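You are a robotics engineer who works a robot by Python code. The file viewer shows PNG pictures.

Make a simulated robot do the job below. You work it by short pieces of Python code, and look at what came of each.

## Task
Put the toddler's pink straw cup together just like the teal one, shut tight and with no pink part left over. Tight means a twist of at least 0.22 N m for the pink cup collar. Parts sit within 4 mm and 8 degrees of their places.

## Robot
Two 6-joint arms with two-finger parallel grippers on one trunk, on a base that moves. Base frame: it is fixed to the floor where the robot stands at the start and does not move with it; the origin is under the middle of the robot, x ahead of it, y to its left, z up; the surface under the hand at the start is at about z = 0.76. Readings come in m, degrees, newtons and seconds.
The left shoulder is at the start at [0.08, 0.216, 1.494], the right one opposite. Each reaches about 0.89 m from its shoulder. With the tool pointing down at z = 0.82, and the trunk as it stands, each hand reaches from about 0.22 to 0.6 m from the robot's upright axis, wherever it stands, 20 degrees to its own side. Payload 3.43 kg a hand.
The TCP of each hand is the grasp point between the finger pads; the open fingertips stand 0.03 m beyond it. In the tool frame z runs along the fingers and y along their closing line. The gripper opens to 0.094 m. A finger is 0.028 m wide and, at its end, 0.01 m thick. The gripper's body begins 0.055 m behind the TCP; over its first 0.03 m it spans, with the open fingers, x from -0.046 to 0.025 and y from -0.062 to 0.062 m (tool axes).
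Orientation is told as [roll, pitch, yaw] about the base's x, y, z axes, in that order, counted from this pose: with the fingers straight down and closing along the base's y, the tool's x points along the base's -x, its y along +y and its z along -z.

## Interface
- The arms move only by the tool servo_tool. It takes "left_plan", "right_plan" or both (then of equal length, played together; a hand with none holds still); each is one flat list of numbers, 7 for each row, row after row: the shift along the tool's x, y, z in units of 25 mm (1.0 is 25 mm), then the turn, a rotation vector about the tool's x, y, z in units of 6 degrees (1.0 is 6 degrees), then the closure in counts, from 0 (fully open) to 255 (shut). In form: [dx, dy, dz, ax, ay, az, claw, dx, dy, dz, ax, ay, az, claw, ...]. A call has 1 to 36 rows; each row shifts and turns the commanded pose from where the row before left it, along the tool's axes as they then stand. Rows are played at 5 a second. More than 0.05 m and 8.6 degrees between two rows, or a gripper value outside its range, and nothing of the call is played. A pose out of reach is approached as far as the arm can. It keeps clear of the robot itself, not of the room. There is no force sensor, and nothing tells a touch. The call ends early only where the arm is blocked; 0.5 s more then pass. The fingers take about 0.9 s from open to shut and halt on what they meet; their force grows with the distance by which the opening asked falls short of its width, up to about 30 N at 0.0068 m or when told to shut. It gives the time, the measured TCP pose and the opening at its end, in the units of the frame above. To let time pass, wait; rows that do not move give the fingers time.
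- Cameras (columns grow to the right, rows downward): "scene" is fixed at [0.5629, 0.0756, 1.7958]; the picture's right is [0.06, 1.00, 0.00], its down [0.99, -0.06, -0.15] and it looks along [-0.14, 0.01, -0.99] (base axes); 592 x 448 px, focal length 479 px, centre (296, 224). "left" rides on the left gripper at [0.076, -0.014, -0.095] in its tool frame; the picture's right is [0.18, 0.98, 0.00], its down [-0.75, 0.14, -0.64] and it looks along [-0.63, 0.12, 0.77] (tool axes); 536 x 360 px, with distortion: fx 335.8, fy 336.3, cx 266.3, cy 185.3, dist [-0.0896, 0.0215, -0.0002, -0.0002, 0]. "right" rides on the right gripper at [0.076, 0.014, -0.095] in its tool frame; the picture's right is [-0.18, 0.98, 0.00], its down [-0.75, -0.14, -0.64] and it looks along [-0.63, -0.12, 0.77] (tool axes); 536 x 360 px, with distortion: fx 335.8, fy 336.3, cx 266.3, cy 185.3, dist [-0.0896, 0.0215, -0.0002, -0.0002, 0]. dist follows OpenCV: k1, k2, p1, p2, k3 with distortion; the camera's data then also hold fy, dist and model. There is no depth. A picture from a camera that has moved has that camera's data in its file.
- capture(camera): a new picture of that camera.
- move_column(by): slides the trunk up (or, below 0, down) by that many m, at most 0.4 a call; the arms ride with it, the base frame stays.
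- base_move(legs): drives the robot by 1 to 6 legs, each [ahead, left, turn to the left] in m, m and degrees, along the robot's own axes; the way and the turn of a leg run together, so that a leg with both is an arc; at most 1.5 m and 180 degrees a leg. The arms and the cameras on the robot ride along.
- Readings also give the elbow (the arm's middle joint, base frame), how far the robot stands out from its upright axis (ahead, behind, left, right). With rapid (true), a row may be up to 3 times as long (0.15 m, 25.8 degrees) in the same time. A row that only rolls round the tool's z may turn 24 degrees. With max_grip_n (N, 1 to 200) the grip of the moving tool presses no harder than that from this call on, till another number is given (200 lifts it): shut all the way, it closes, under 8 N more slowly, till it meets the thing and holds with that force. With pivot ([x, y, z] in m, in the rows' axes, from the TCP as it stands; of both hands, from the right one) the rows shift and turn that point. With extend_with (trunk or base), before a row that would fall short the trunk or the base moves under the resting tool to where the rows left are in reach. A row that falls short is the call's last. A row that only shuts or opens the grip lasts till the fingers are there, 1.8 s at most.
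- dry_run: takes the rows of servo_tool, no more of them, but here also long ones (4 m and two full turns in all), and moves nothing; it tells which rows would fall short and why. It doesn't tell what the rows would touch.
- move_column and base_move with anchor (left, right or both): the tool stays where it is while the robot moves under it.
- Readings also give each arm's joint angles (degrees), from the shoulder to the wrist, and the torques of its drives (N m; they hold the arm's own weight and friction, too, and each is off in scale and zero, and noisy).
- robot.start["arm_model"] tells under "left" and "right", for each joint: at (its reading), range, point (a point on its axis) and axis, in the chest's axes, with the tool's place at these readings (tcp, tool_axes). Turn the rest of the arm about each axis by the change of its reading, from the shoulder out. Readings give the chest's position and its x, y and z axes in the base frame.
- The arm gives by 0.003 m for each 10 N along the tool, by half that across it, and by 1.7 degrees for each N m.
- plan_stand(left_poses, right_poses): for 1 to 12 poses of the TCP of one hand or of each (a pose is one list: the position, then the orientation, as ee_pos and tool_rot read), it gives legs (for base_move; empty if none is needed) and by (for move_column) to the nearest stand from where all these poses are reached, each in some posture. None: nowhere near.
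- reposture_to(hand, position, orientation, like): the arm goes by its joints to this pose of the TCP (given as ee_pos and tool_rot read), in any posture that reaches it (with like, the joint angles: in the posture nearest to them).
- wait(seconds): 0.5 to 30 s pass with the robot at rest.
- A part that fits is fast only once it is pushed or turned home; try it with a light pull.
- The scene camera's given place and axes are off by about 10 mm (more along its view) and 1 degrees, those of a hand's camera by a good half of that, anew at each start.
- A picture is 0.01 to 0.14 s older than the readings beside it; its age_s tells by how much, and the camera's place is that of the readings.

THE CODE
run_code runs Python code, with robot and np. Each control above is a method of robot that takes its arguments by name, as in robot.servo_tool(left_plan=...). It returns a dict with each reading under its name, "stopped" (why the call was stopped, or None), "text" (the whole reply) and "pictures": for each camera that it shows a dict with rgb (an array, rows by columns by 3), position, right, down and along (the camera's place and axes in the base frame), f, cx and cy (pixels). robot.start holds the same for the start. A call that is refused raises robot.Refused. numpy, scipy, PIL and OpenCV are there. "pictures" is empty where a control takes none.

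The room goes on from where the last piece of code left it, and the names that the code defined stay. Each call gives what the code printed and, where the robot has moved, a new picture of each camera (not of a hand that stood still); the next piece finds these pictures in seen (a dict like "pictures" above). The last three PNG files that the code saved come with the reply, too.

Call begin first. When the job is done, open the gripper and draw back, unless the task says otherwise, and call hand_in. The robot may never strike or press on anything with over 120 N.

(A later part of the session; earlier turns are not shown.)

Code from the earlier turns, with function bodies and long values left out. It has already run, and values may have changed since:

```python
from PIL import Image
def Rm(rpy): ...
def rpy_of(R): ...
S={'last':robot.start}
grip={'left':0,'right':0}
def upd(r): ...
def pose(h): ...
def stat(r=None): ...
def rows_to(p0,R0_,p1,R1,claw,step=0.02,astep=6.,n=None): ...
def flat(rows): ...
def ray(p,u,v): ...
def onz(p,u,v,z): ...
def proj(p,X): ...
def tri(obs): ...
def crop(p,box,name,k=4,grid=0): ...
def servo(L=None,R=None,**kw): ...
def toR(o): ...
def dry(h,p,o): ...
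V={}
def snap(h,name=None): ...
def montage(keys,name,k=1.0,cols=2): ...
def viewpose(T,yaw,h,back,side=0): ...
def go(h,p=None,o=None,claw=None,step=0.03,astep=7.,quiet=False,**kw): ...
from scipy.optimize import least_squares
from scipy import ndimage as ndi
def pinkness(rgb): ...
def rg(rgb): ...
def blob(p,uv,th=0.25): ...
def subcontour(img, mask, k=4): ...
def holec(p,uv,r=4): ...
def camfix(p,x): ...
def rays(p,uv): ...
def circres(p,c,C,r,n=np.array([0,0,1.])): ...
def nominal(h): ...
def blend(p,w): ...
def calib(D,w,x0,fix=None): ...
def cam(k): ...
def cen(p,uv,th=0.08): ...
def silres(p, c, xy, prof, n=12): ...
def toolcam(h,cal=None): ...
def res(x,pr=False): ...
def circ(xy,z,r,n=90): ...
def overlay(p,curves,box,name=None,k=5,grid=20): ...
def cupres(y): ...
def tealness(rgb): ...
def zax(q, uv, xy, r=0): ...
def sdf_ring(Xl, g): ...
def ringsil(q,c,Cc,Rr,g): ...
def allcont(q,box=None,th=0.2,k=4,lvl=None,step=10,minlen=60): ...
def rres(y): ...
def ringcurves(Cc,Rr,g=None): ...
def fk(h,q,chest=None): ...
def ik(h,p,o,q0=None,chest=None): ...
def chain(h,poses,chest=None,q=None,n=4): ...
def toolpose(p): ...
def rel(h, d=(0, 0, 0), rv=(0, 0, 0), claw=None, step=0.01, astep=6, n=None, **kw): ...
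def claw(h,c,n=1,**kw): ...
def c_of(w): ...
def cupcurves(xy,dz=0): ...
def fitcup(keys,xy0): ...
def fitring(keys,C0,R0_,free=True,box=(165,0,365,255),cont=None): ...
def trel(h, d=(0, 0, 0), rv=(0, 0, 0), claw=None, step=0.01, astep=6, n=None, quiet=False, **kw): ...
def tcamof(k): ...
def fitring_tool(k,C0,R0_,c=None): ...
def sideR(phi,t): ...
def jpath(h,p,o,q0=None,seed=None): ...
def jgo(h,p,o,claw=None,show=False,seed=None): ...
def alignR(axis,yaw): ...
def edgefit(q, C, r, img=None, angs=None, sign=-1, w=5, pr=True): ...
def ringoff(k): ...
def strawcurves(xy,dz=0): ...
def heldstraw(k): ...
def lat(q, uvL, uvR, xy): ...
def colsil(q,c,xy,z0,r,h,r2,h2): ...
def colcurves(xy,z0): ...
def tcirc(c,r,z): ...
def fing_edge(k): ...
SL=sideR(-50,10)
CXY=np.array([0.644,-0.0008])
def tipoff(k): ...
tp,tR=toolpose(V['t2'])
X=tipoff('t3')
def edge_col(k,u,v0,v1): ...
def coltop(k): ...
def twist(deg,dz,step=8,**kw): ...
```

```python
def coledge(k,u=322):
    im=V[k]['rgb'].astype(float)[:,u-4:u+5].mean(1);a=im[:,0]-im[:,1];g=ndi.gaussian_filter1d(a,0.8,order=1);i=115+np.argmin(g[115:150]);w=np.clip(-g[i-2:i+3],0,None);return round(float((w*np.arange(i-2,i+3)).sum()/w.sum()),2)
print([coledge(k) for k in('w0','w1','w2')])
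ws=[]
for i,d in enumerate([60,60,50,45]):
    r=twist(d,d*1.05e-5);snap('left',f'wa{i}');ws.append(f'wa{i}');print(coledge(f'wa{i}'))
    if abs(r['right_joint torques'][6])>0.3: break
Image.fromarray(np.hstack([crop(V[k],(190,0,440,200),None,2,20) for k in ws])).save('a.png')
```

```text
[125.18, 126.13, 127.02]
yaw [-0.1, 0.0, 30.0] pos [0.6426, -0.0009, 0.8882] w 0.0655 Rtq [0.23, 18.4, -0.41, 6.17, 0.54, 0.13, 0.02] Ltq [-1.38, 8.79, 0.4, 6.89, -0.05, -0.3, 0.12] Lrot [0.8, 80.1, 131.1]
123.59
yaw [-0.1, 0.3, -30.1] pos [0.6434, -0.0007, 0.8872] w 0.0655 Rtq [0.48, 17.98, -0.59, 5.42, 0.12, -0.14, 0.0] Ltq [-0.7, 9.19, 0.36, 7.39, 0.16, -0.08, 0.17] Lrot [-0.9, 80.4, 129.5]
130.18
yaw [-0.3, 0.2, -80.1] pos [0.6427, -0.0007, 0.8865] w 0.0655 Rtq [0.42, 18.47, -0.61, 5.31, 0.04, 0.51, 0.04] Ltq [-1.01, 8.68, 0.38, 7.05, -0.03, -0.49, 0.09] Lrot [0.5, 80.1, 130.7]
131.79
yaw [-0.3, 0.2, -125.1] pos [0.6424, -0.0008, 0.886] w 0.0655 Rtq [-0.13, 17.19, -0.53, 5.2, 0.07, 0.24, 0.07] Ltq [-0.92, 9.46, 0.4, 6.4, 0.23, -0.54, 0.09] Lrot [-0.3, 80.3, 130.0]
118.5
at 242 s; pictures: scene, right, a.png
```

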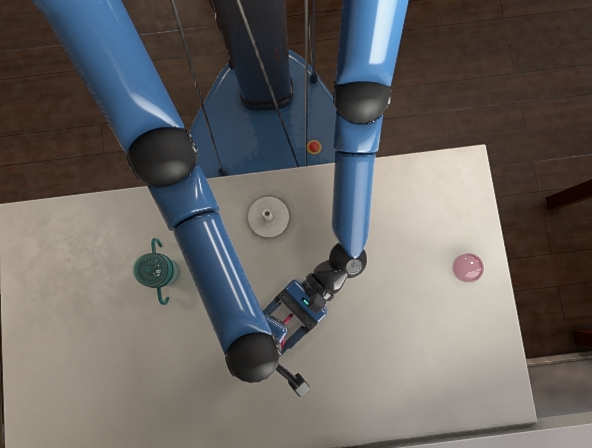

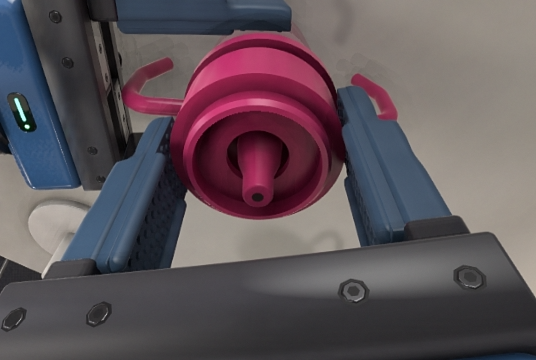

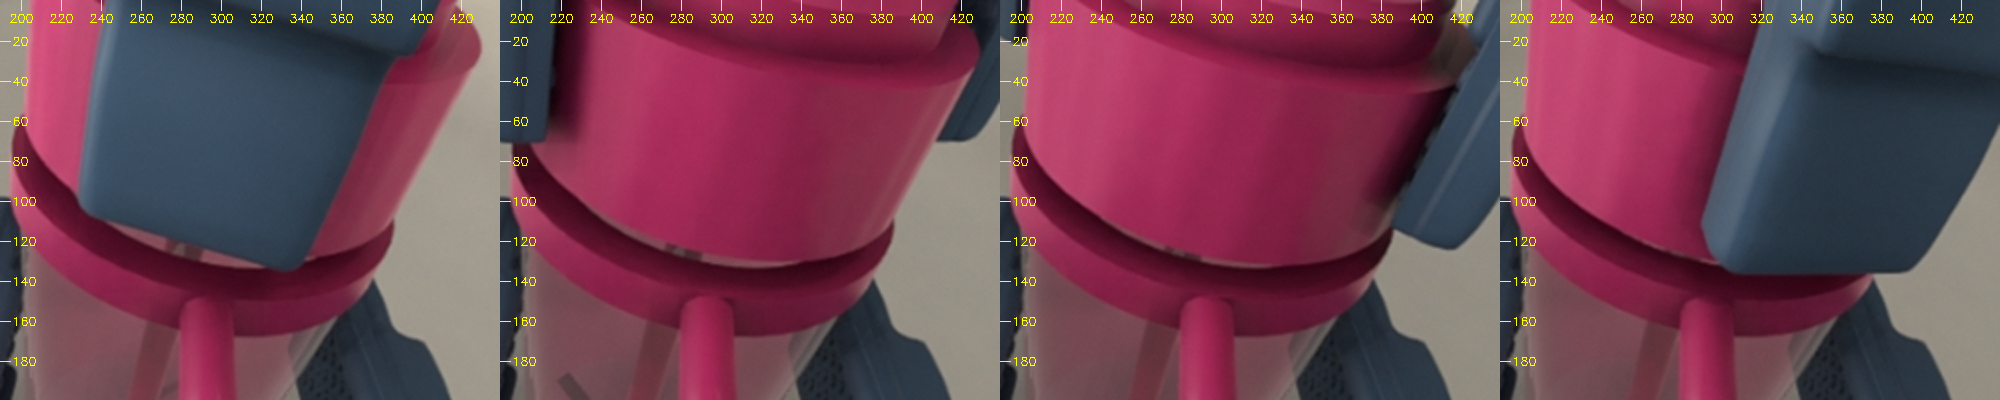

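```python
claw('right',c_of(0.080))
twist(-275,0,step=15);snap('right','t4');X=tipoff('t4');snap('left','wb');print(coledge('wb'))
tp,tR=toolpose(V['t4']);print(tp)
trel('right',(X[0]*0.5,X[1],np.clip(tp[2]-0.8858,-0.002,0.002)))
claw('right',c_of(0.072));claw('right',255,max_grip_n=15)
ws=[]
for i,d in enumerate([30,30,30,30,30,30,30,30,30]):
    r=twist(d,d*0.9e-5);snap('left',f'wc{i}');ws.append(f'wc{i}');print(coledge(f'wc{i}'))
    if abs(r['right_joint torques'][6])>0.2: break
Image.fromarray(np.hstack([crop(V[k],(190,0,440,200),None,2.6,20) for k in ['wb']+ws[-2:]])).save('a.png')
```

```text
right claw 38 w 0.0806 [0.6427, -0.0002, 0.8836] [-0.5, 0.1, -124.9]
yaw [-0.2, -0.5, 150.1] pos [0.6449, -0.0003, 0.8846] w 0.0806 Rtq [-0.27, 19.67, -0.33, 6.66, 0.21, -0.01, -0.04] Ltq [-0.65, 9.35, 0.44, 6.3, 0.16, -0.21, 0.07] Lrot [0.0, 80.3, 130.3]
t4 tip in tool [ -1.1   0.4 -14.1]
133.74
[ 0.64436811 -0.00119147  0.88455131]
right [0.6435, -0.0015, 0.8855] [-0.3, -0.6, 149.7] w 0.0806 tq [0.21, 19.56, -0.43, 6.56, 0.1, 0.02, 0.01]
right claw 60 w 0.0714 [0.6432, -0.0018, 0.886] [-0.3, -0.6, 149.7]
right claw 255 w 0.0654 [0.6428, -0.0022, 0.8847] [-0.3, -0.6, 149.7]
yaw [-0.4, -0.6, 119.7] pos [0.6425, -0.0025, 0.8845] w 0.0654 Rtq [-0.32, 20.53, -0.48, 6.48, 0.19, -0.65, 0.02] Ltq [0.1, 9.15, 0.36, 6.85, 0.27, 0.14, 0.14] Lrot [-0.8, 80.3, 129.3]
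134.67
yaw [0.0, -0.6, 90.2] pos [0.6429, -0.0024, 0.8842] w 0.0654 Rtq [-1.0, 20.93, -0.38, 7.0, 0.27, -0.62, 0.05] Ltq [-0.3, 9.09, 0.33, 6.75, -0.1, 0.18, 0.1] Lrot [0.7, 80.2, 131.0]
135.09
yaw [0.2, -0.3, 60.1] pos [0.6435, -0.0021, 0.8856] w 0.0654 Rtq [0.17, 20.9, -0.43, 6.86, 0.35, -0.26, 0.04] Ltq [-0.58, 9.01, 0.37, 6.51, -0.12, 0.06, 0.06] Lrot [1.0, 80.2, 131.2]
118.11
yaw [0.3, 0.0, 29.7] pos [0.6431, -0.0022, 0.8852] w 0.0654 Rtq [-1.36, 21.17, -0.32, 6.82, 0.52, -0.53, 0.06] Ltq [-0.22, 9.47, 0.41, 6.22, -0.05, 0.12, 0.18] Lrot [-0.4, 80.2, 129.8]
125.79
yaw [0.2, 0.2, -0.2] pos [0.6421, -0.0011, 0.8832] w 0.0654 Rtq [-0.21, 21.69, -0.17, 6.91, 0.48, -0.12, -0.07] Ltq [-0.36, 8.92, 0.38, 6.74, 0.09, 0.18, 0.18] Lrot [-1.3, 80.1, 129.0]
137.29
yaw [0.1, 0.3, -30.0] pos [0.6421, -0.0009, 0.8829] w 0.0654 Rtq [0.61, 20.78, -0.08, 7.53, 0.21, -0.17, 0.02] Ltq [-0.39, 9.19, 0.36, 6.72, 0.04, 0.22, 0.18] Lrot [-0.8, 80.3, 129.3]
138.24
yaw [-0.1, 0.2, -60.3] pos [0.6425, -0.0007, 0.8846] w 0.0654 Rtq [-0.83, 21.54, -0.22, 7.29, 0.59, 0.09, 0.04] Ltq [-0.87, 9.24, 0.36, 6.79, 0.22, -0.17, 0.05] Lrot [0.2, 80.4, 130.2]
139.2
yaw [0.0, 0.3, -89.8] pos [0.6426, -0.0007, 0.8842] w 0.0654 Rtq [-0.49, 20.9, -0.41, 7.62, 0.22, -0.01, 0.04] Ltq [-0.72, 9.45, 0.33, 6.38, -0.11, -0.02, 0.2] Lrot [0.0, 80.3, 130.2]
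140.21
yaw [-0.2, 0.1, -120.1] pos [0.6433, -0.0003, 0.883] w 0.0654 Rtq [-0.05, 20.36, -0.48, 6.8, 0.43, -0.23, -0.04] Ltq [-0.97, 9.29, 0.37, 6.23, 0.18, 0.03, 0.02] Lrot [0.7, 80.2, 130.8]
123.7
at 260 s; pictures: scene, right, a.png
```

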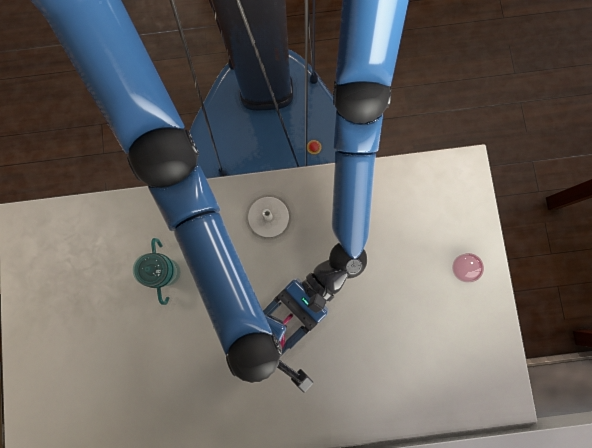

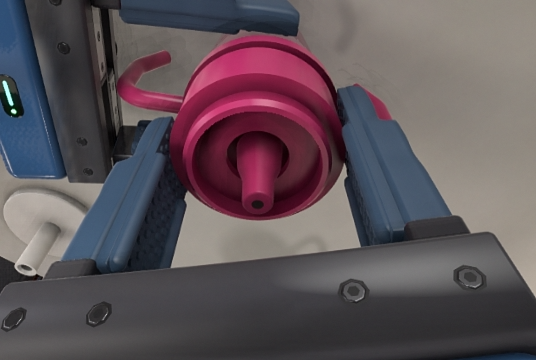

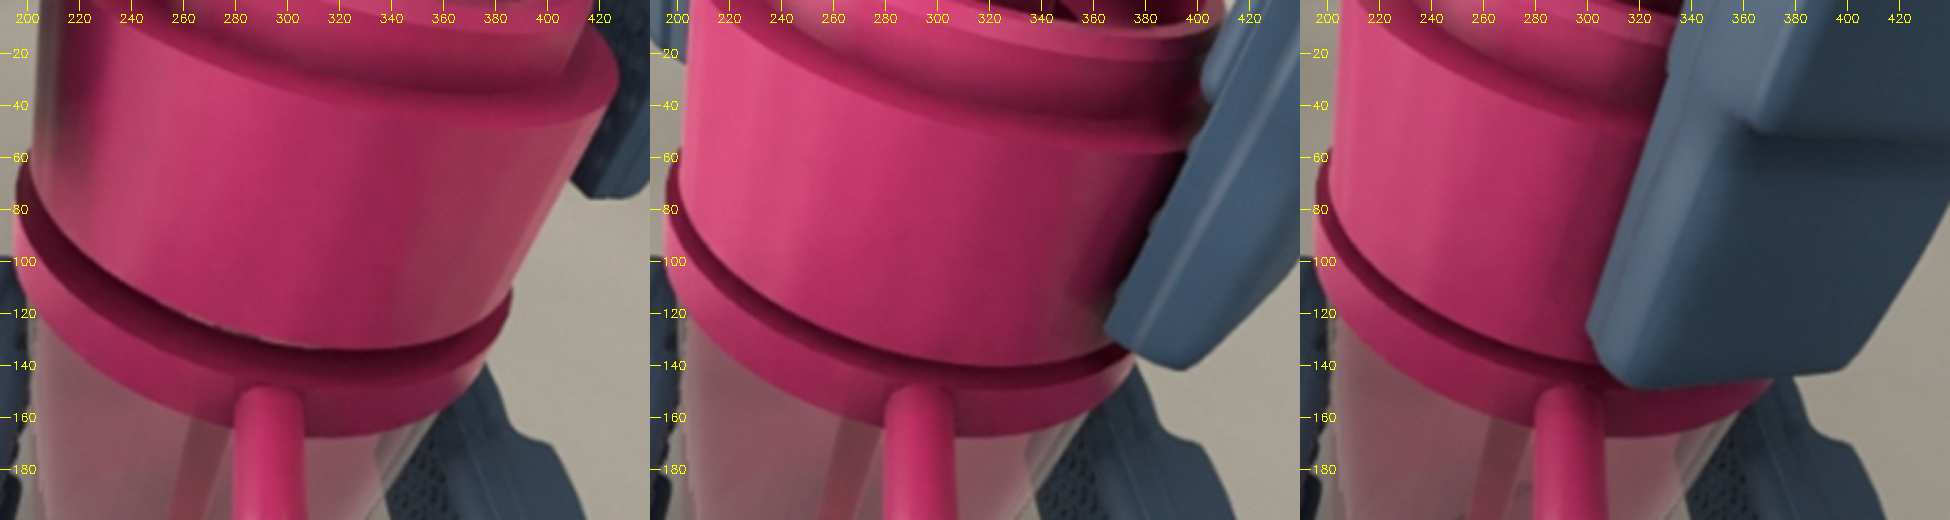

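```python
claw('right',c_of(0.080))
twist(-270,0,step=15);snap('right','t5');X=tipoff('t5');snap('left','wd');print(coledge('wd'))
tp,tR=toolpose(V['t5']);print(tp)
rel('right',np.clip((np.array([0.6435,-0.0011,0.8835])-tp)*0.6,-0.0015,0.0015))
claw('right',c_of(0.072));claw('right',255,max_grip_n=15)
ws=[]
for i in range(20):
    r=twist(10,10*0.9e-5,step=5);snap('left',f'we{i}');ws.append(f'we{i}');print(coledge(f'we{i}',305))
    if abs(r['right_joint torques'][6])>0.2: break
Image.fromarray(np.hstack([crop(V[k],(190,0,440,200),None,2.6,20) for k in ['wd']+ws[-2:]])).save('a.png')
```

```text
right claw 38 w 0.0809 [0.6419, -0.0014, 0.8819] [-0.2, 0.1, -120.1]
yaw [0.0, -0.5, 149.9] pos [0.6421, -0.0017, 0.8816] w 0.0809 Rtq [0.2, 20.4, -0.4, 6.34, 0.06, 0.18, 0.02] Ltq [-0.51, 9.42, 0.43, 6.84, 0.03, -0.13, 0.11] Lrot [0.0, 80.3, 130.4]
t5 tip in tool [ -0.   -0.3 -16.7]
141.11
[ 0.64282662 -0.00150086  0.88199114]
right [0.6437, -0.0006, 0.883] [0.1, -0.5, 149.7] w 0.0809 tq [-0.01, 19.66, -0.24, 6.55, 0.08, 0.0, 0.05]
right claw 60 w 0.0713 [0.6438, -0.0005, 0.8825] [0.1, -0.4, 149.7]
right claw 255 w 0.0655 [0.6436, -0.0005, 0.8825] [0.1, -0.4, 149.7]
yaw [0.0, -0.4, 140.0] pos [0.6441, -0.0013, 0.882] w 0.0655 Rtq [-0.05, 22.28, -0.52, 8.15, 0.07, -0.31, 0.02] Ltq [-0.45, 9.01, 0.26, 6.74, 0.08, 0.08, 0.07] Lrot [0.2, 80.3, 130.4]
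140.06
yaw [-0.1, -0.5, 129.8] pos [0.6443, -0.0014, 0.8819] w 0.0655 Rtq [-0.37, 22.59, -0.49, 8.33, -0.01, -0.01, 0.06] Ltq [-0.35, 9.11, 0.34, 6.31, -0.2, 0.1, 0.2] Lrot [-0.1, 80.4, 130.1]
140.61
yaw [0.0, -0.5, 120.0] pos [0.6444, -0.0018, 0.8818] w 0.0655 Rtq [-0.03, 23.37, -0.35, 7.43, -0.04, 0.07, 0.03] Ltq [0.09, 9.18, 0.4, 5.75, 0.15, 0.02, 0.12] Lrot [-0.3, 80.2, 129.9]
140.73
yaw [0.0, -0.3, 109.9] pos [0.6441, -0.0016, 0.8817] w 0.0655 Rtq [-0.37, 22.32, -0.26, 7.75, 0.14, -0.52, 0.05] Ltq [0.5, 8.89, 0.41, 6.2, 0.18, 0.17, 0.1] Lrot [-0.4, 80.3, 129.8]
140.91
yaw [0.1, -0.5, 99.8] pos [0.6443, -0.0016, 0.8816] w 0.0655 Rtq [-1.14, 22.15, -0.46, 8.09, 0.17, -0.59, -0.02] Ltq [-0.47, 8.97, 0.37, 6.7, 0.17, 0.33, 0.08] Lrot [0.1, 80.3, 130.3]
141.22
yaw [0.0, -0.4, 89.7] pos [0.6443, -0.0017, 0.8815] w 0.0655 Rtq [-0.79, 22.37, -0.34, 8.11, 0.22, -0.4, -0.02] Ltq [0.06, 8.97, 0.39, 6.35, 0.17, 0.06, 0.05] Lrot [0.2, 80.4, 130.2]
141.43
yaw [0.3, -0.3, 79.8] pos [0.6437, -0.0017, 0.8835] w 0.0655 Rtq [-0.01, 22.72, -0.61, 7.82, 0.32, -0.1, 0.04] Ltq [-0.5, 8.86, 0.47, 6.1, -0.2, -0.01, 0.03] Lrot [1.3, 80.1, 131.6]
141.76
yaw [0.2, -0.4, 69.8] pos [0.6436, -0.0018, 0.8833] w 0.0655 Rtq [-0.2, 23.19, -0.24, 8.25, 0.1, -0.04, 0.05] Ltq [-0.48, 8.81, 0.32, 5.99, 0.04, -0.03, 0.03] Lrot [0.7, 80.2, 130.9]
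141.91
yaw [0.3, -0.3, 60.0] pos [0.6438, -0.0018, 0.8833] w 0.0655 Rtq [-0.12, 22.22, -0.23, 7.79, 0.2, -0.28, 0.0] Ltq [-0.59, 8.79, 0.41, 6.12, -0.05, 0.01, -0.03] Lrot [1.2, 80.2, 131.4]
114.95
yaw [0.1, -0.2, 49.9] pos [0.6434, -0.002, 0.8836] w 0.0655 Rtq [-0.13, 23.15, -0.36, 7.83, 0.51, -0.59, 0.1] Ltq [-0.01, 8.5, 0.34, 5.96, -0.2, 0.42, 0.1] Lrot [0.5, 80.2, 130.6]
117.5
yaw [0.3, 0.1, 40.2] pos [0.6437, -0.002, 0.8835] w 0.0655 Rtq [0.0, 23.64, -0.44, 8.41, 0.32, -0.47, -0.02] Ltq [-0.15, 8.71, 0.25, 5.66, -0.38, 0.38, 0.13] Lrot [0.4, 80.2, 130.6]
118.35
yaw [0.2, -0.1, 29.9] pos [0.6434, -0.0017, 0.8838] w 0.0655 Rtq [-0.5, 24.04, -0.68, 8.75, 0.7, -0.46, -0.04] Ltq [-0.91, 8.41, 0.31, 5.81, -0.3, 0.4, 0.18] Lrot [-1.2, 80.4, 129.1]
126.81
yaw [0.0, 0.0, 19.9] pos [0.643, -0.0018, 0.8819] w 0.0655 Rtq [-1.28, 23.62, -0.21, 8.26, 0.44, -0.45, 0.05] Ltq [-0.61, 9.32, 0.29, 5.22, -0.11, 0.32, 0.17] Lrot [-1.2, 80.5, 129.1]
124.0
yaw [0.2, 0.0, 10.1] pos [0.6435, -0.0019, 0.8818] w 0.0655 Rtq [-0.99, 24.75, -0.08, 8.65, 0.95, 0.02, 0.0] Ltq [-1.14, 8.44, 0.37, 5.84, -0.27, 0.12, 0.22] Lrot [-1.2, 80.4, 129.1]
143.67
yaw [0.4, 0.2, -0.1] pos [0.6427, -0.0025, 0.8812] w 0.0655 Rtq [-0.94, 24.24, -0.54, 8.02, 0.51, -0.19, 0.06] Ltq [-0.92, 8.94, 0.38, 5.45, -0.08, 0.27, 0.24] Lrot [-1.6, 80.3, 128.7]
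143.79
yaw [0.2, 0.3, -9.8] pos [0.6431, -0.0022, 0.8812] w 0.0655 Rtq [-0.19, 24.53, -0.39, 8.76, 0.35, -0.13, 0.04] Ltq [-0.88, 8.73, 0.3, 5.12, -0.22, 0.02, 0.05] Lrot [-0.1, 80.5, 130.1]
143.96
yaw [0.2, 0.3, -19.8] pos [0.6428, -0.0026, 0.8811] w 0.0655 Rtq [-0.64, 23.59, -0.28, 9.05, 0.14, -0.29, 0.04] Ltq [-0.48, 8.7, 0.25, 4.96, -0.14, 0.17, 0.11] Lrot [-0.8, 80.3, 129.4]
144.17
yaw [0.0, 0.4, -29.6] pos [0.643, -0.0023, 0.8811] w 0.0655 Rtq [0.24, 24.8, -0.61, 8.77, 0.36, 0.11, 0.27] Ltq [-1.28, 8.44, 0.33, 4.9, -0.27, 0.17, 0.1] Lrot [0.1, 80.5, 130.2]
144.22
at 283 s; pictures: scene, right, a.png
```

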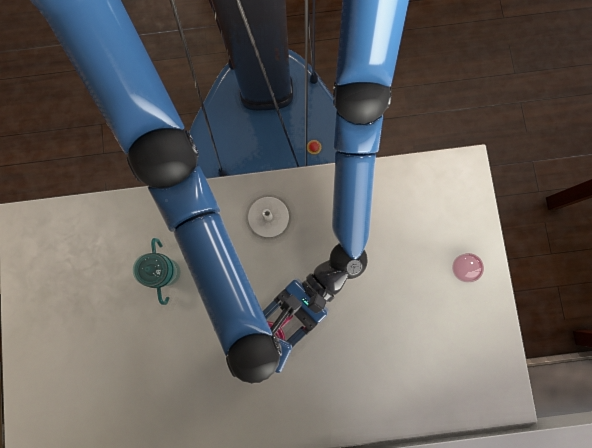

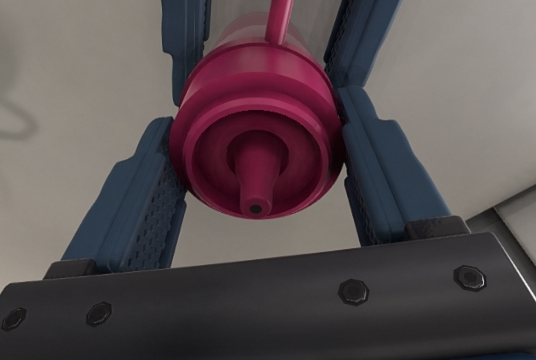

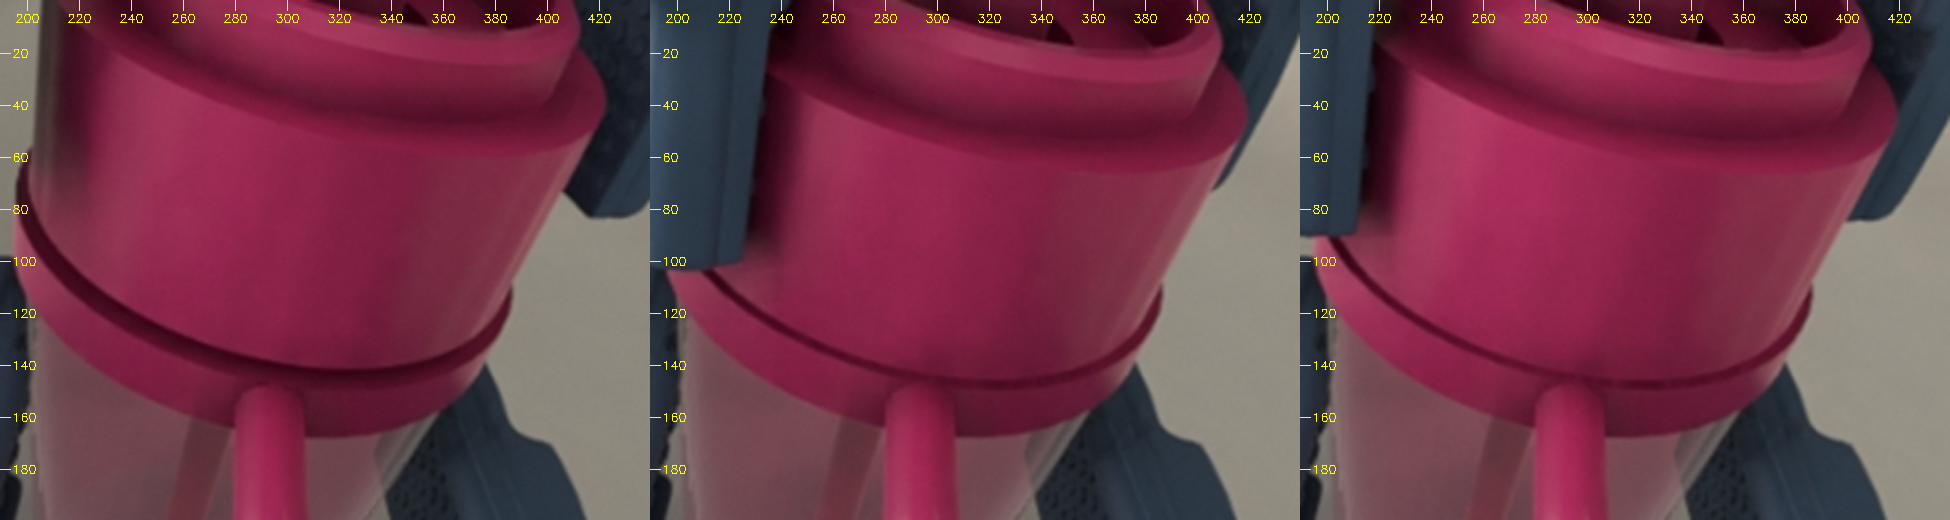

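```python
def tq(n=4):
    A=[];B=[]
    for i in range(n):
        r=upd(robot.wait(seconds=0.5));A.append(r['right_joint torques']);B.append(r['left_joint torques'])
    A=np.array(A);print('R7',A[:,6],'mean',A.mean(0).round(2),'L',np.mean(B,0).round(2),'q7',r['right_joint angles'][6]);return A[:,6].mean()
tq()
trel('right',(0,0,0.0015));t=tq()
for i in range(3):
    if t>0.42: break
    twist(2,0,step=1);t=tq()
snap('left','wf');snap('right','rwf')
```

```text
R7 [0.22 0.2  0.15 0.21] mean [-0.22 24.6  -0.39  8.96  0.3   0.06  0.2 ] L [-0.78  7.97  0.32  5.29 -0.38  0.24  0.12] q7 50.3
right [0.6433, -0.0016, 0.881] [0.0, 0.4, -29.7] w 0.0655 tq [-0.26, 23.0, -0.27, 8.84, 0.32, 0.23, 0.21]
R7 [0.17 0.13 0.17 0.2 ] mean [-0.73 22.98 -0.33  8.24  0.36  0.11  0.17] L [-1.17  8.87  0.39  6.35 -0.1  -0.03  0.11] q7 50.4
yaw [0.0, 0.4, -31.3] pos [0.6428, -0.0014, 0.8808] w 0.0655 Rtq [-1.25, 22.71, -0.5, 8.15, 0.58, -0.02, 0.32] Ltq [-1.19, 8.9, 0.28, 6.32, 0.08, -0.09, 0.07] Lrot [0.6, 80.3, 130.4]
R7 [0.24 0.23 0.25 0.24] mean [-0.59 23.08 -0.38  8.07  0.44  0.03  0.24] L [-1.13  8.92  0.3   6.48  0.03  0.09  0.09] q7 52.2
yaw [-0.1, 0.4, -33.3] pos [0.6429, -0.0018, 0.8808] w 0.0655 Rtq [-0.37, 23.23, -0.31, 7.78, 0.31, 0.08, 0.34] Ltq [-1.01, 8.76, 0.45, 6.46, 0.05, 0.12, 0.13] Lrot [0.6, 80.3, 130.4]
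R7 [0.35 0.32 0.27 0.29] mean [-0.18 23.26 -0.5   7.98  0.31  0.06  0.31] L [-0.89  8.72  0.4   6.33  0.06  0.1   0.08] q7 54.1
yaw [-0.1, 0.3, -35.3] pos [0.6429, -0.0015, 0.8813] w 0.0655 Rtq [-0.9, 24.44, -0.24, 8.92, 0.76, 0.3, 0.44] Ltq [-1.33, 8.77, 0.37, 5.39, -0.45, 0.03, 0.15] Lrot [0.8, 80.4, 130.5]
R7 [0.37 0.39 0.28 0.27] mean [-0.67 24.33 -0.44  8.93  0.52  0.04  0.33] L [-1.08  8.02  0.36  5.5  -0.19  0.29  0.11] q7 56.2
at 296 s; pictures: scene, right
```

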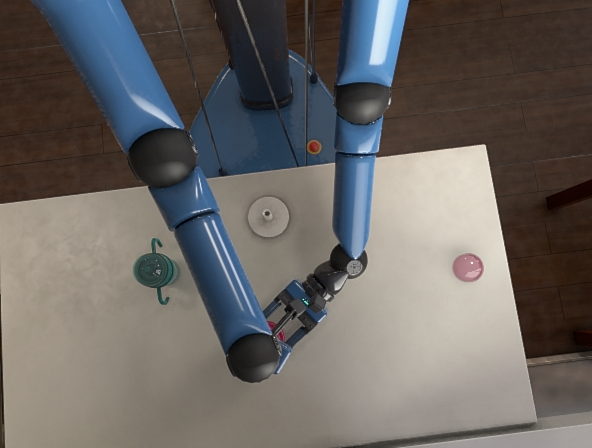

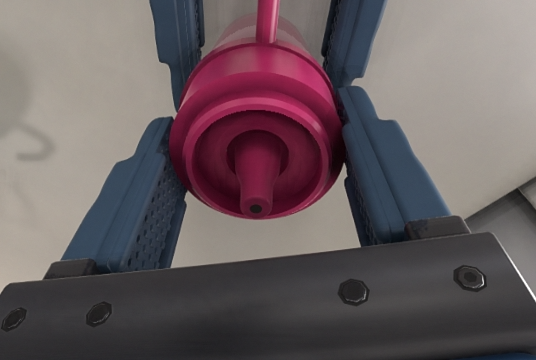

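```python
trel('right',(0,0,0.001))
for i in range(3):
    twist(2,0,step=1);t=tq()
    if t>0.43: break
snap('left','wg');snap('right','rwg')
Image.fromarray(np.hstack([crop(V[k],(170,0,440,280),None,3,20) for k in ['wf','wg']])).save('a.png')
```

```text
right [0.6431, -0.0018, 0.8809] [-0.1, 0.5, -35.5] w 0.0655 tq [0.05, 24.41, -0.55, 8.27, 0.41, 0.28, 0.28]
yaw [-0.1, 0.6, -37.0] pos [0.6428, -0.0018, 0.8808] w 0.0655 Rtq [-0.09, 23.66, -0.34, 8.13, 0.42, 0.3, 0.5] Ltq [-1.16, 9.07, 0.36, 5.95, -0.11, 0.02, 0.1] Lrot [0.9, 80.3, 130.3]
R7 [0.48 0.42 0.43 0.37] mean [-0.2  23.24 -0.36  7.97  0.36  0.12  0.42] L [-0.99  8.57  0.43  6.43  0.1   0.16  0.08] q7 58.1
yaw [-0.1, 0.5, -39.0] pos [0.6428, -0.0017, 0.8808] w 0.0655 Rtq [-1.17, 23.73, -0.68, 8.04, 0.51, 0.39, 0.52] Ltq [-1.2, 9.15, 0.4, 6.02, -0.1, -0.13, 0.08] Lrot [1.4, 80.3, 130.9]
R7 [0.52 0.46 0.43 0.42] mean [-0.96 23.49 -0.56  8.2   0.63  0.34  0.46] L [-1.78  8.61  0.33  6.56 -0.01  0.04  0.07] q7 60.0
at 302 s; pictures: scene, right, a.png
```

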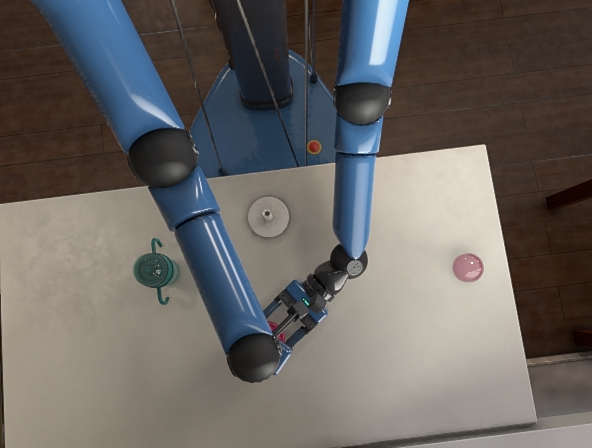

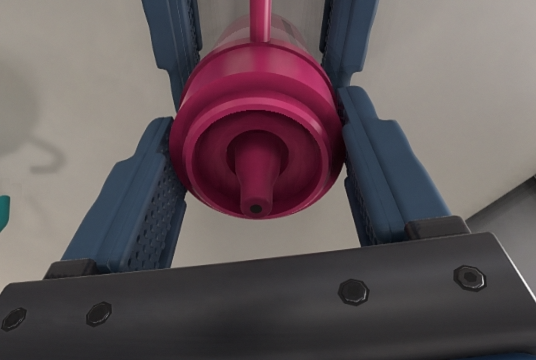

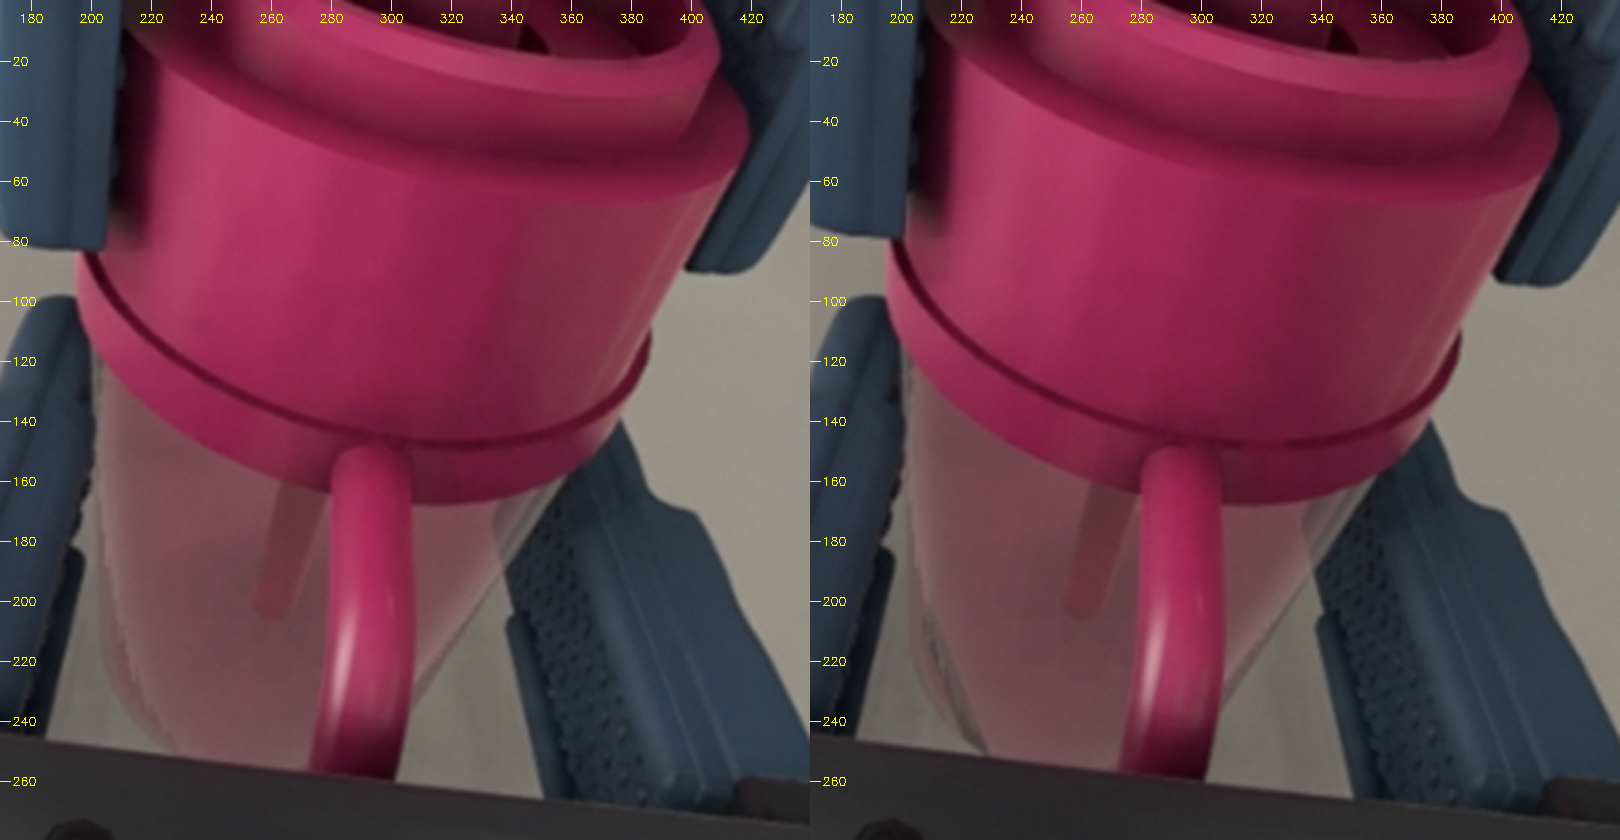

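```python
claw('right',c_of(0.082));tq(5)
snap('left','wh');print(coledge('wg',322),coledge('wh',322))
trel('right',(0,0,-0.075),step=0.015);claw('right',0)
claw('left',c_of(0.07));claw('left',0)
trel('left',(0,0,-0.12),step=0.015)
go('right',[0.60,-0.02,0.97],[0,-10,10])
go('right',[0.515,-0.045,0.93],[0,-35,20]);snap('right','d0')
go('left',[0.51,0.21,0.93],SL)
jgo('left',[0.50,0.33,0.90],[0,-15,30],show=True,seed=[20,10,0,90,0,-90,10])
crop(V['d0'],(180,0,380,220),'a.png',4,20)
```

```text
right claw 33 w 0.0814 [0.6415, -0.0024, 0.8791] [0.0, 0.6, -39.9]
R7 [-0.02  0.01 -0.01 -0.01 -0.04] mean [-4.000e-02  1.993e+01 -3.800e-01  6.360e+00  1.400e-01  4.000e-02
 -1.000e-02] L [-0.68  9.29  0.38  6.72  0.12 -0.2   0.1 ] q7 60.6
114.86 147.02
right [0.6437, -0.002, 0.9561] [0.1, 0.6, -39.9] w 0.0814 tq [0.14, 20.06, -0.54, 6.86, 0.12, -0.07, -0.11]
right claw 0 w 0.0939 [0.6435, -0.0019, 0.9561] [0.1, 0.6, -39.9]
left claw 65 w 0.0704 [0.6307, 0.0131, 0.8114] [-1.4, 80.1, 128.8]
left claw 0 w 0.0939 [0.6308, 0.0131, 0.8111] [-1.3, 80.0, 128.9]
left [0.5542, 0.105, 0.8326] [-1.3, 79.9, 129.1] w 0.0939 tq [-1.11, 7.33, 0.38, 9.53, 1.3, -0.21, 0.05]
right at [ 0.6001 -0.0215  0.9703] [0.0, -10.0, 10.0] err mm [ 0.1 -1.5  0.3] deg 0.0 w 0.0939
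right at [ 0.5151 -0.0417  0.9283] [0.2, -35.2, 19.7] err mm [ 0.1  3.3 -1.7] deg 0.32 w 0.0939
left at [0.5091 0.2094 0.9306] [-1.4, 80.0, 128.9] err mm [-0.9 -0.6  0.6] deg 0.37 w 0.0939
left [  13.    7.    0.  109.   -4. -101.   15.] [(0.51, 0.21, 0.93), (0.51, 0.21, 0.91), (0.51, 0.21, 0.9), (0.51, 0.21, 0.89), (0.51, 0.22, 0.88), (0.51, 0.24, 0.87), (0.51, 0.25, 0.87), (0.51, 0.27, 0.87), (0.5, 0.29, 0.88), (0.5, 0.31, 0.89), (0.5, 0.33, 0.9)]
at 318 s; pictures: scene, right, left, a.png
```

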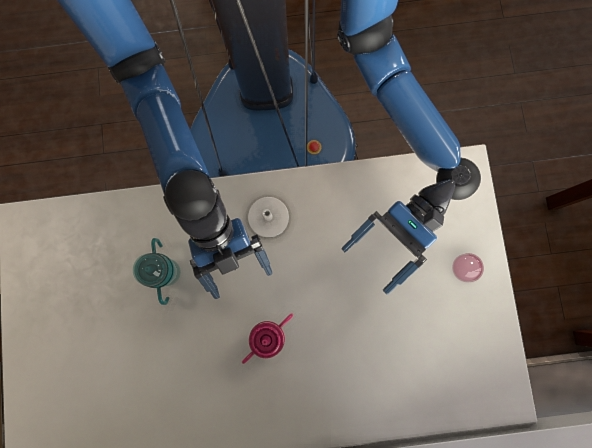

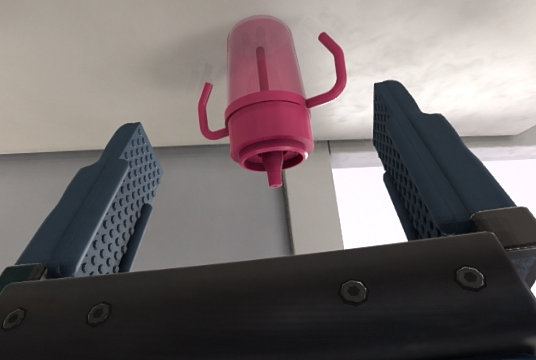

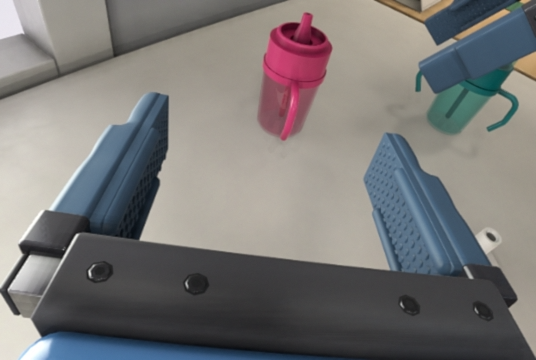

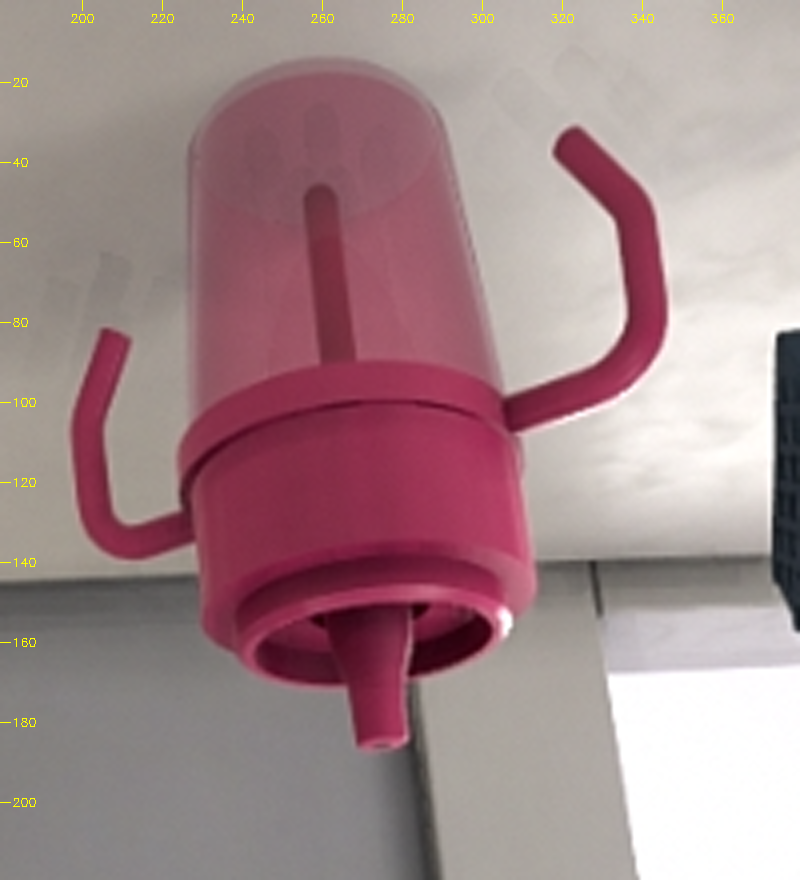

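```python
jgo('left',[0.52,0.32,0.935],[0,-15,30],seed=[20,10,0,90,0,-90,10])
go('left',[0.52,0.36,0.86],[0,-15,80]);snap('left','dm0')
go('left',[0.48,0.42,0.86],[0,-10,10]);snap('left','dm1')
go('left',[0.51,0.425,0.86],[0,0,20]);snap('left','dm2')
montage(['dm0','dm1','dm2','do2'],'a.png',1.4)
```

```text
left at [0.5206 0.3205 0.9344] [-0.3, -14.6, 29.9] err [ 0.6  0.5 -0.6] 0.52 w 0.0939 q [11.4, 12.1, 0.0, 108.7, -4.5, -106.7, 16.6]
left at [0.5203 0.3587 0.8597] [0.0, -15.0, 80.1] err mm [ 0.3 -1.3 -0.3] deg 0.1 w 0.0939
left at [0.4802 0.4211 0.8591] [0.3, -9.9, 9.9] err mm [ 0.2  1.1 -0.9] deg 0.32 w 0.0939
left at [0.5104 0.4258 0.8608] [0.0, -0.2, 19.7] err mm [0.4 0.8 0.8] deg 0.36 w 0.0939
at 329 s; pictures: scene, left, a.png
```

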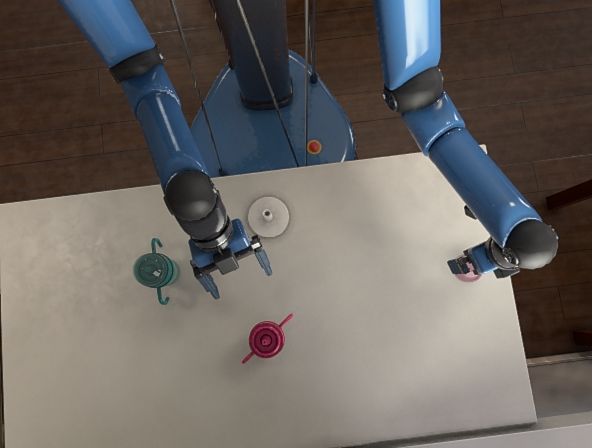

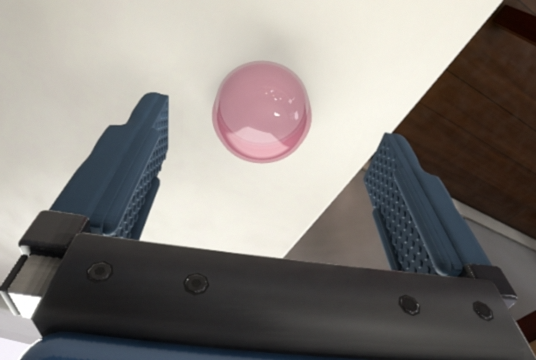

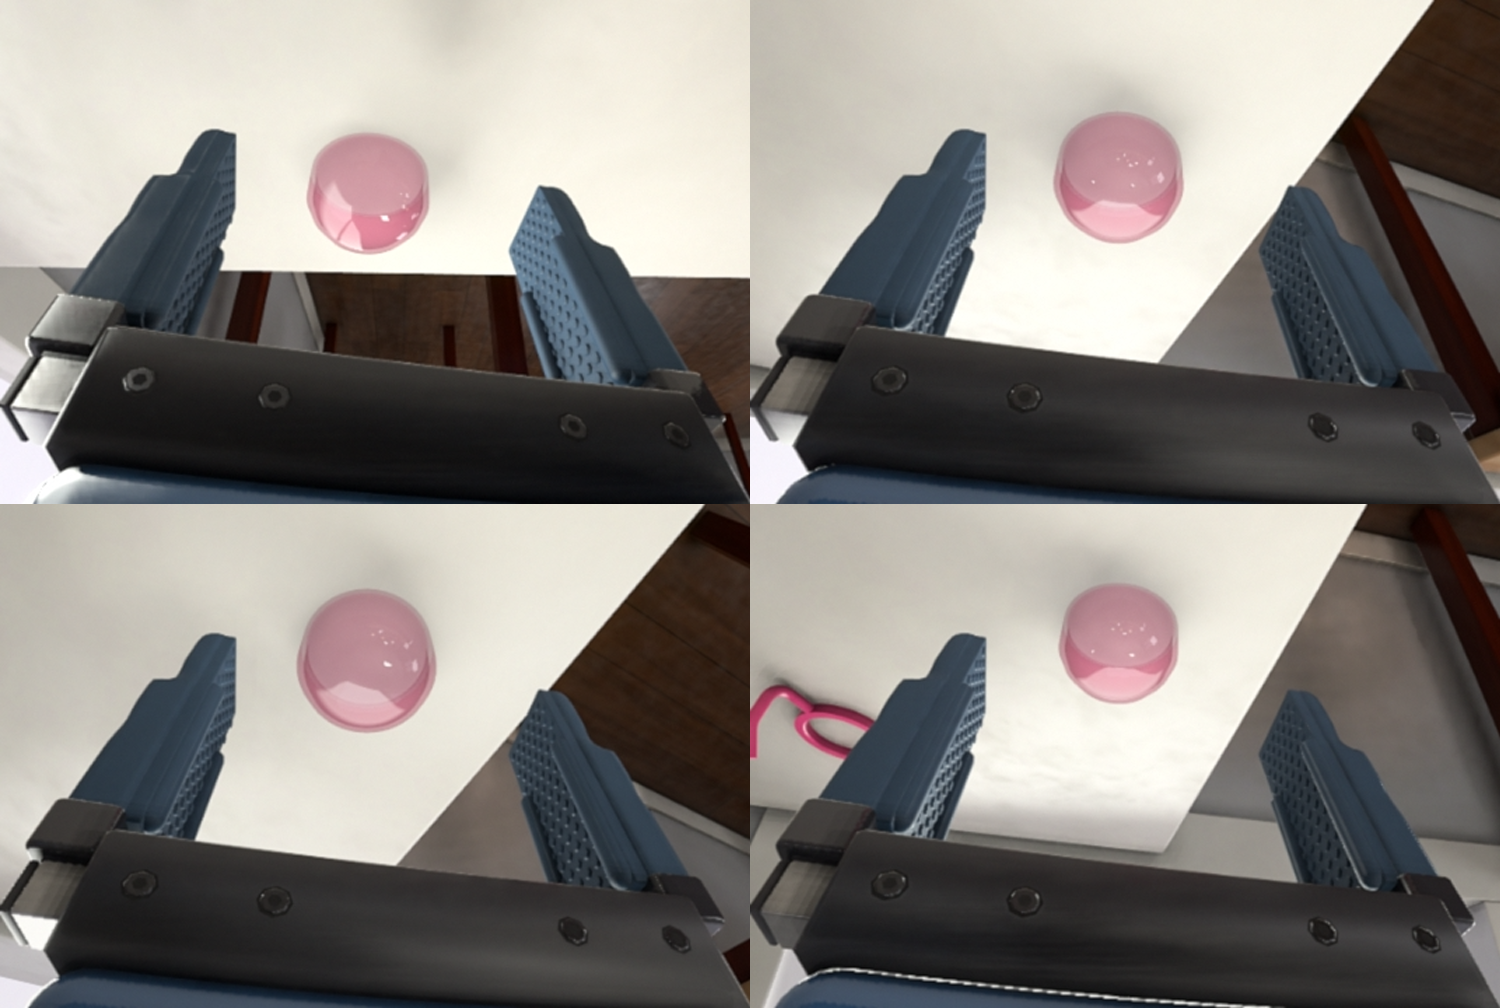

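```python
dc={}
for k,uv in(('dm0',(263,130)),('dm1',(263,120)),('dm2',(262,100)),('do2',(263,90))):
    q=cam(k);m=blob(q,uv,0.05);dc[k]=subcontour(rg(q['rgb']),m)[::8]
def dprof(y,z0=0.763): return [(z0,y[0]),(z0+y[1],y[0]),(z0+y[2],y[3]),(z0+y[4],y[5])]
f=least_squares(lambda y:np.concatenate([silres(cam(k),c,y[:2],dprof(y[2:]),10) for k,c in dc.items()]),[0.532,0.43,0.03,0.018,0.03,0.023,0.038,0.012],loss='soft_l1',f_scale=0.5,x_scale=0.01)
y=f.x;print(y.round(4),np.median(np.abs(f.fun)));DOME=y.copy()
def domecurves(xy,z0): return [circ(xy,z,r) for z,r in dprof(DOME[2:],z0)]
Image.fromarray(np.hstack([overlay(cam(k),domecurves(y[:2],0.763),(200,45,330,195),None,3.5) for k in dc])).save('a.png')
```

```text
[0.5299 0.4295 0.0303 0.0163 0.0239 0.0272 0.0336 0.0179] 0.5788128180991323
at 329 s; pictures: a.png
```

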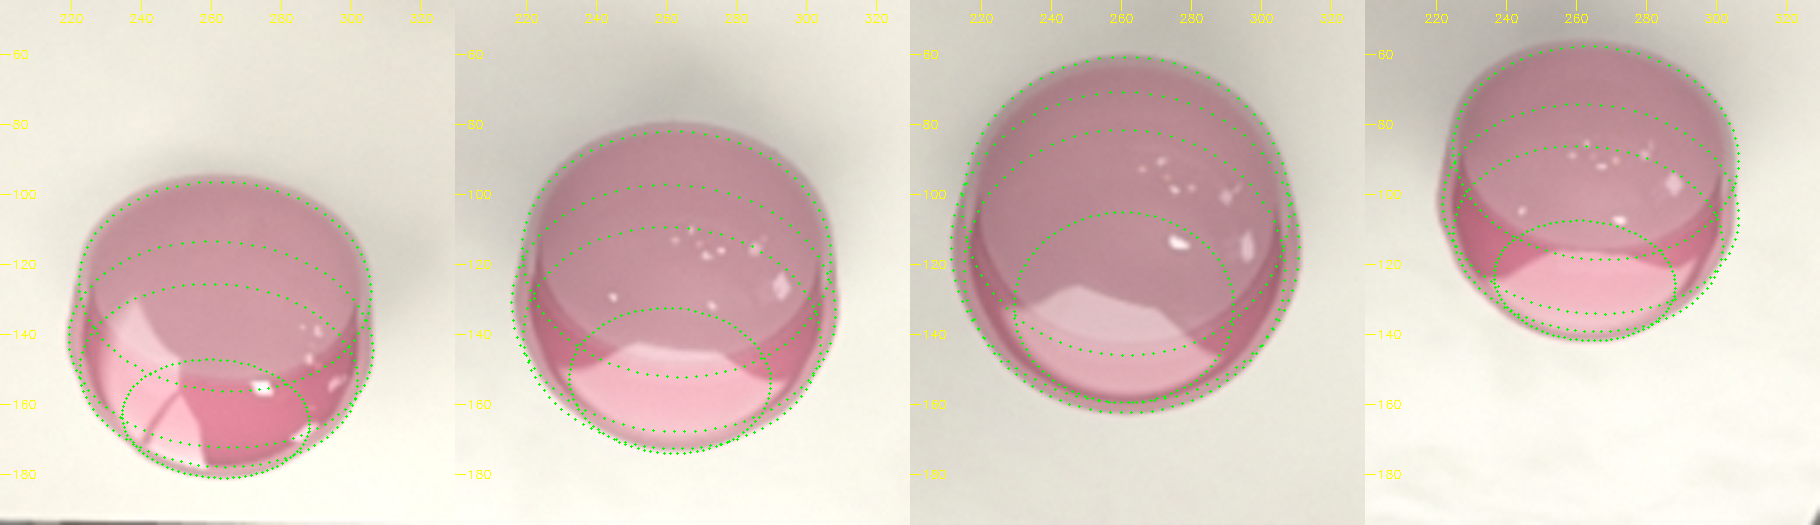

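```python
DXY=DOME[:2]+[-0.0005,0]
go('left',[*DXY,0.84],[0,0,20],step=0.015)
go('left',[*DXY,0.7975],[0,0,20],step=0.01,claw=c_of(0.08));snap('left','dg0')
claw('left',c_of(0.068));claw('left',255,max_grip_n=25);snap('left','dg1')
tp,tR=toolpose(V['dg1']);Dt=tR.T@(np.r_[DXY,0.763]-tp);print(Dt)
rel('left',(0,0,0.05),step=0.012);snap('left','dg2')
overlay(tcamof('dg2'),[tcirc(Dt*[1,0,1],r,z) for z,r in dprof(DOME[2:],0)],(150,40,380,260),'a.png',4)
```

```text
left at [0.5298 0.4288 0.8405] [0.0, 0.0, 20.2] err mm [ 0.4 -0.7  0.5] deg 0.2 w 0.0939
left at [0.5299 0.4294 0.7986] [0.0, 0.1, 20.2] err mm [ 0.5 -0.1  1.1] deg 0.22 w 0.08
left claw 71 w 0.0678 [0.5299, 0.4295, 0.7981] [0.0, 0.1, 20.2]
left claw 255 w 0.0599 [0.5292, 0.4308, 0.7985] [-0.1, 0.1, 20.3]
[-0.00018176 -0.00105904  0.03536759]
left [0.5285, 0.4291, 0.8482] [-0.1, 0.1, 20.3] w 0.0599 tq [-0.54, 12.42, 0.34, 8.99, -0.15, -0.07, 0.11]
at 334 s; pictures: scene, left, a.png
```

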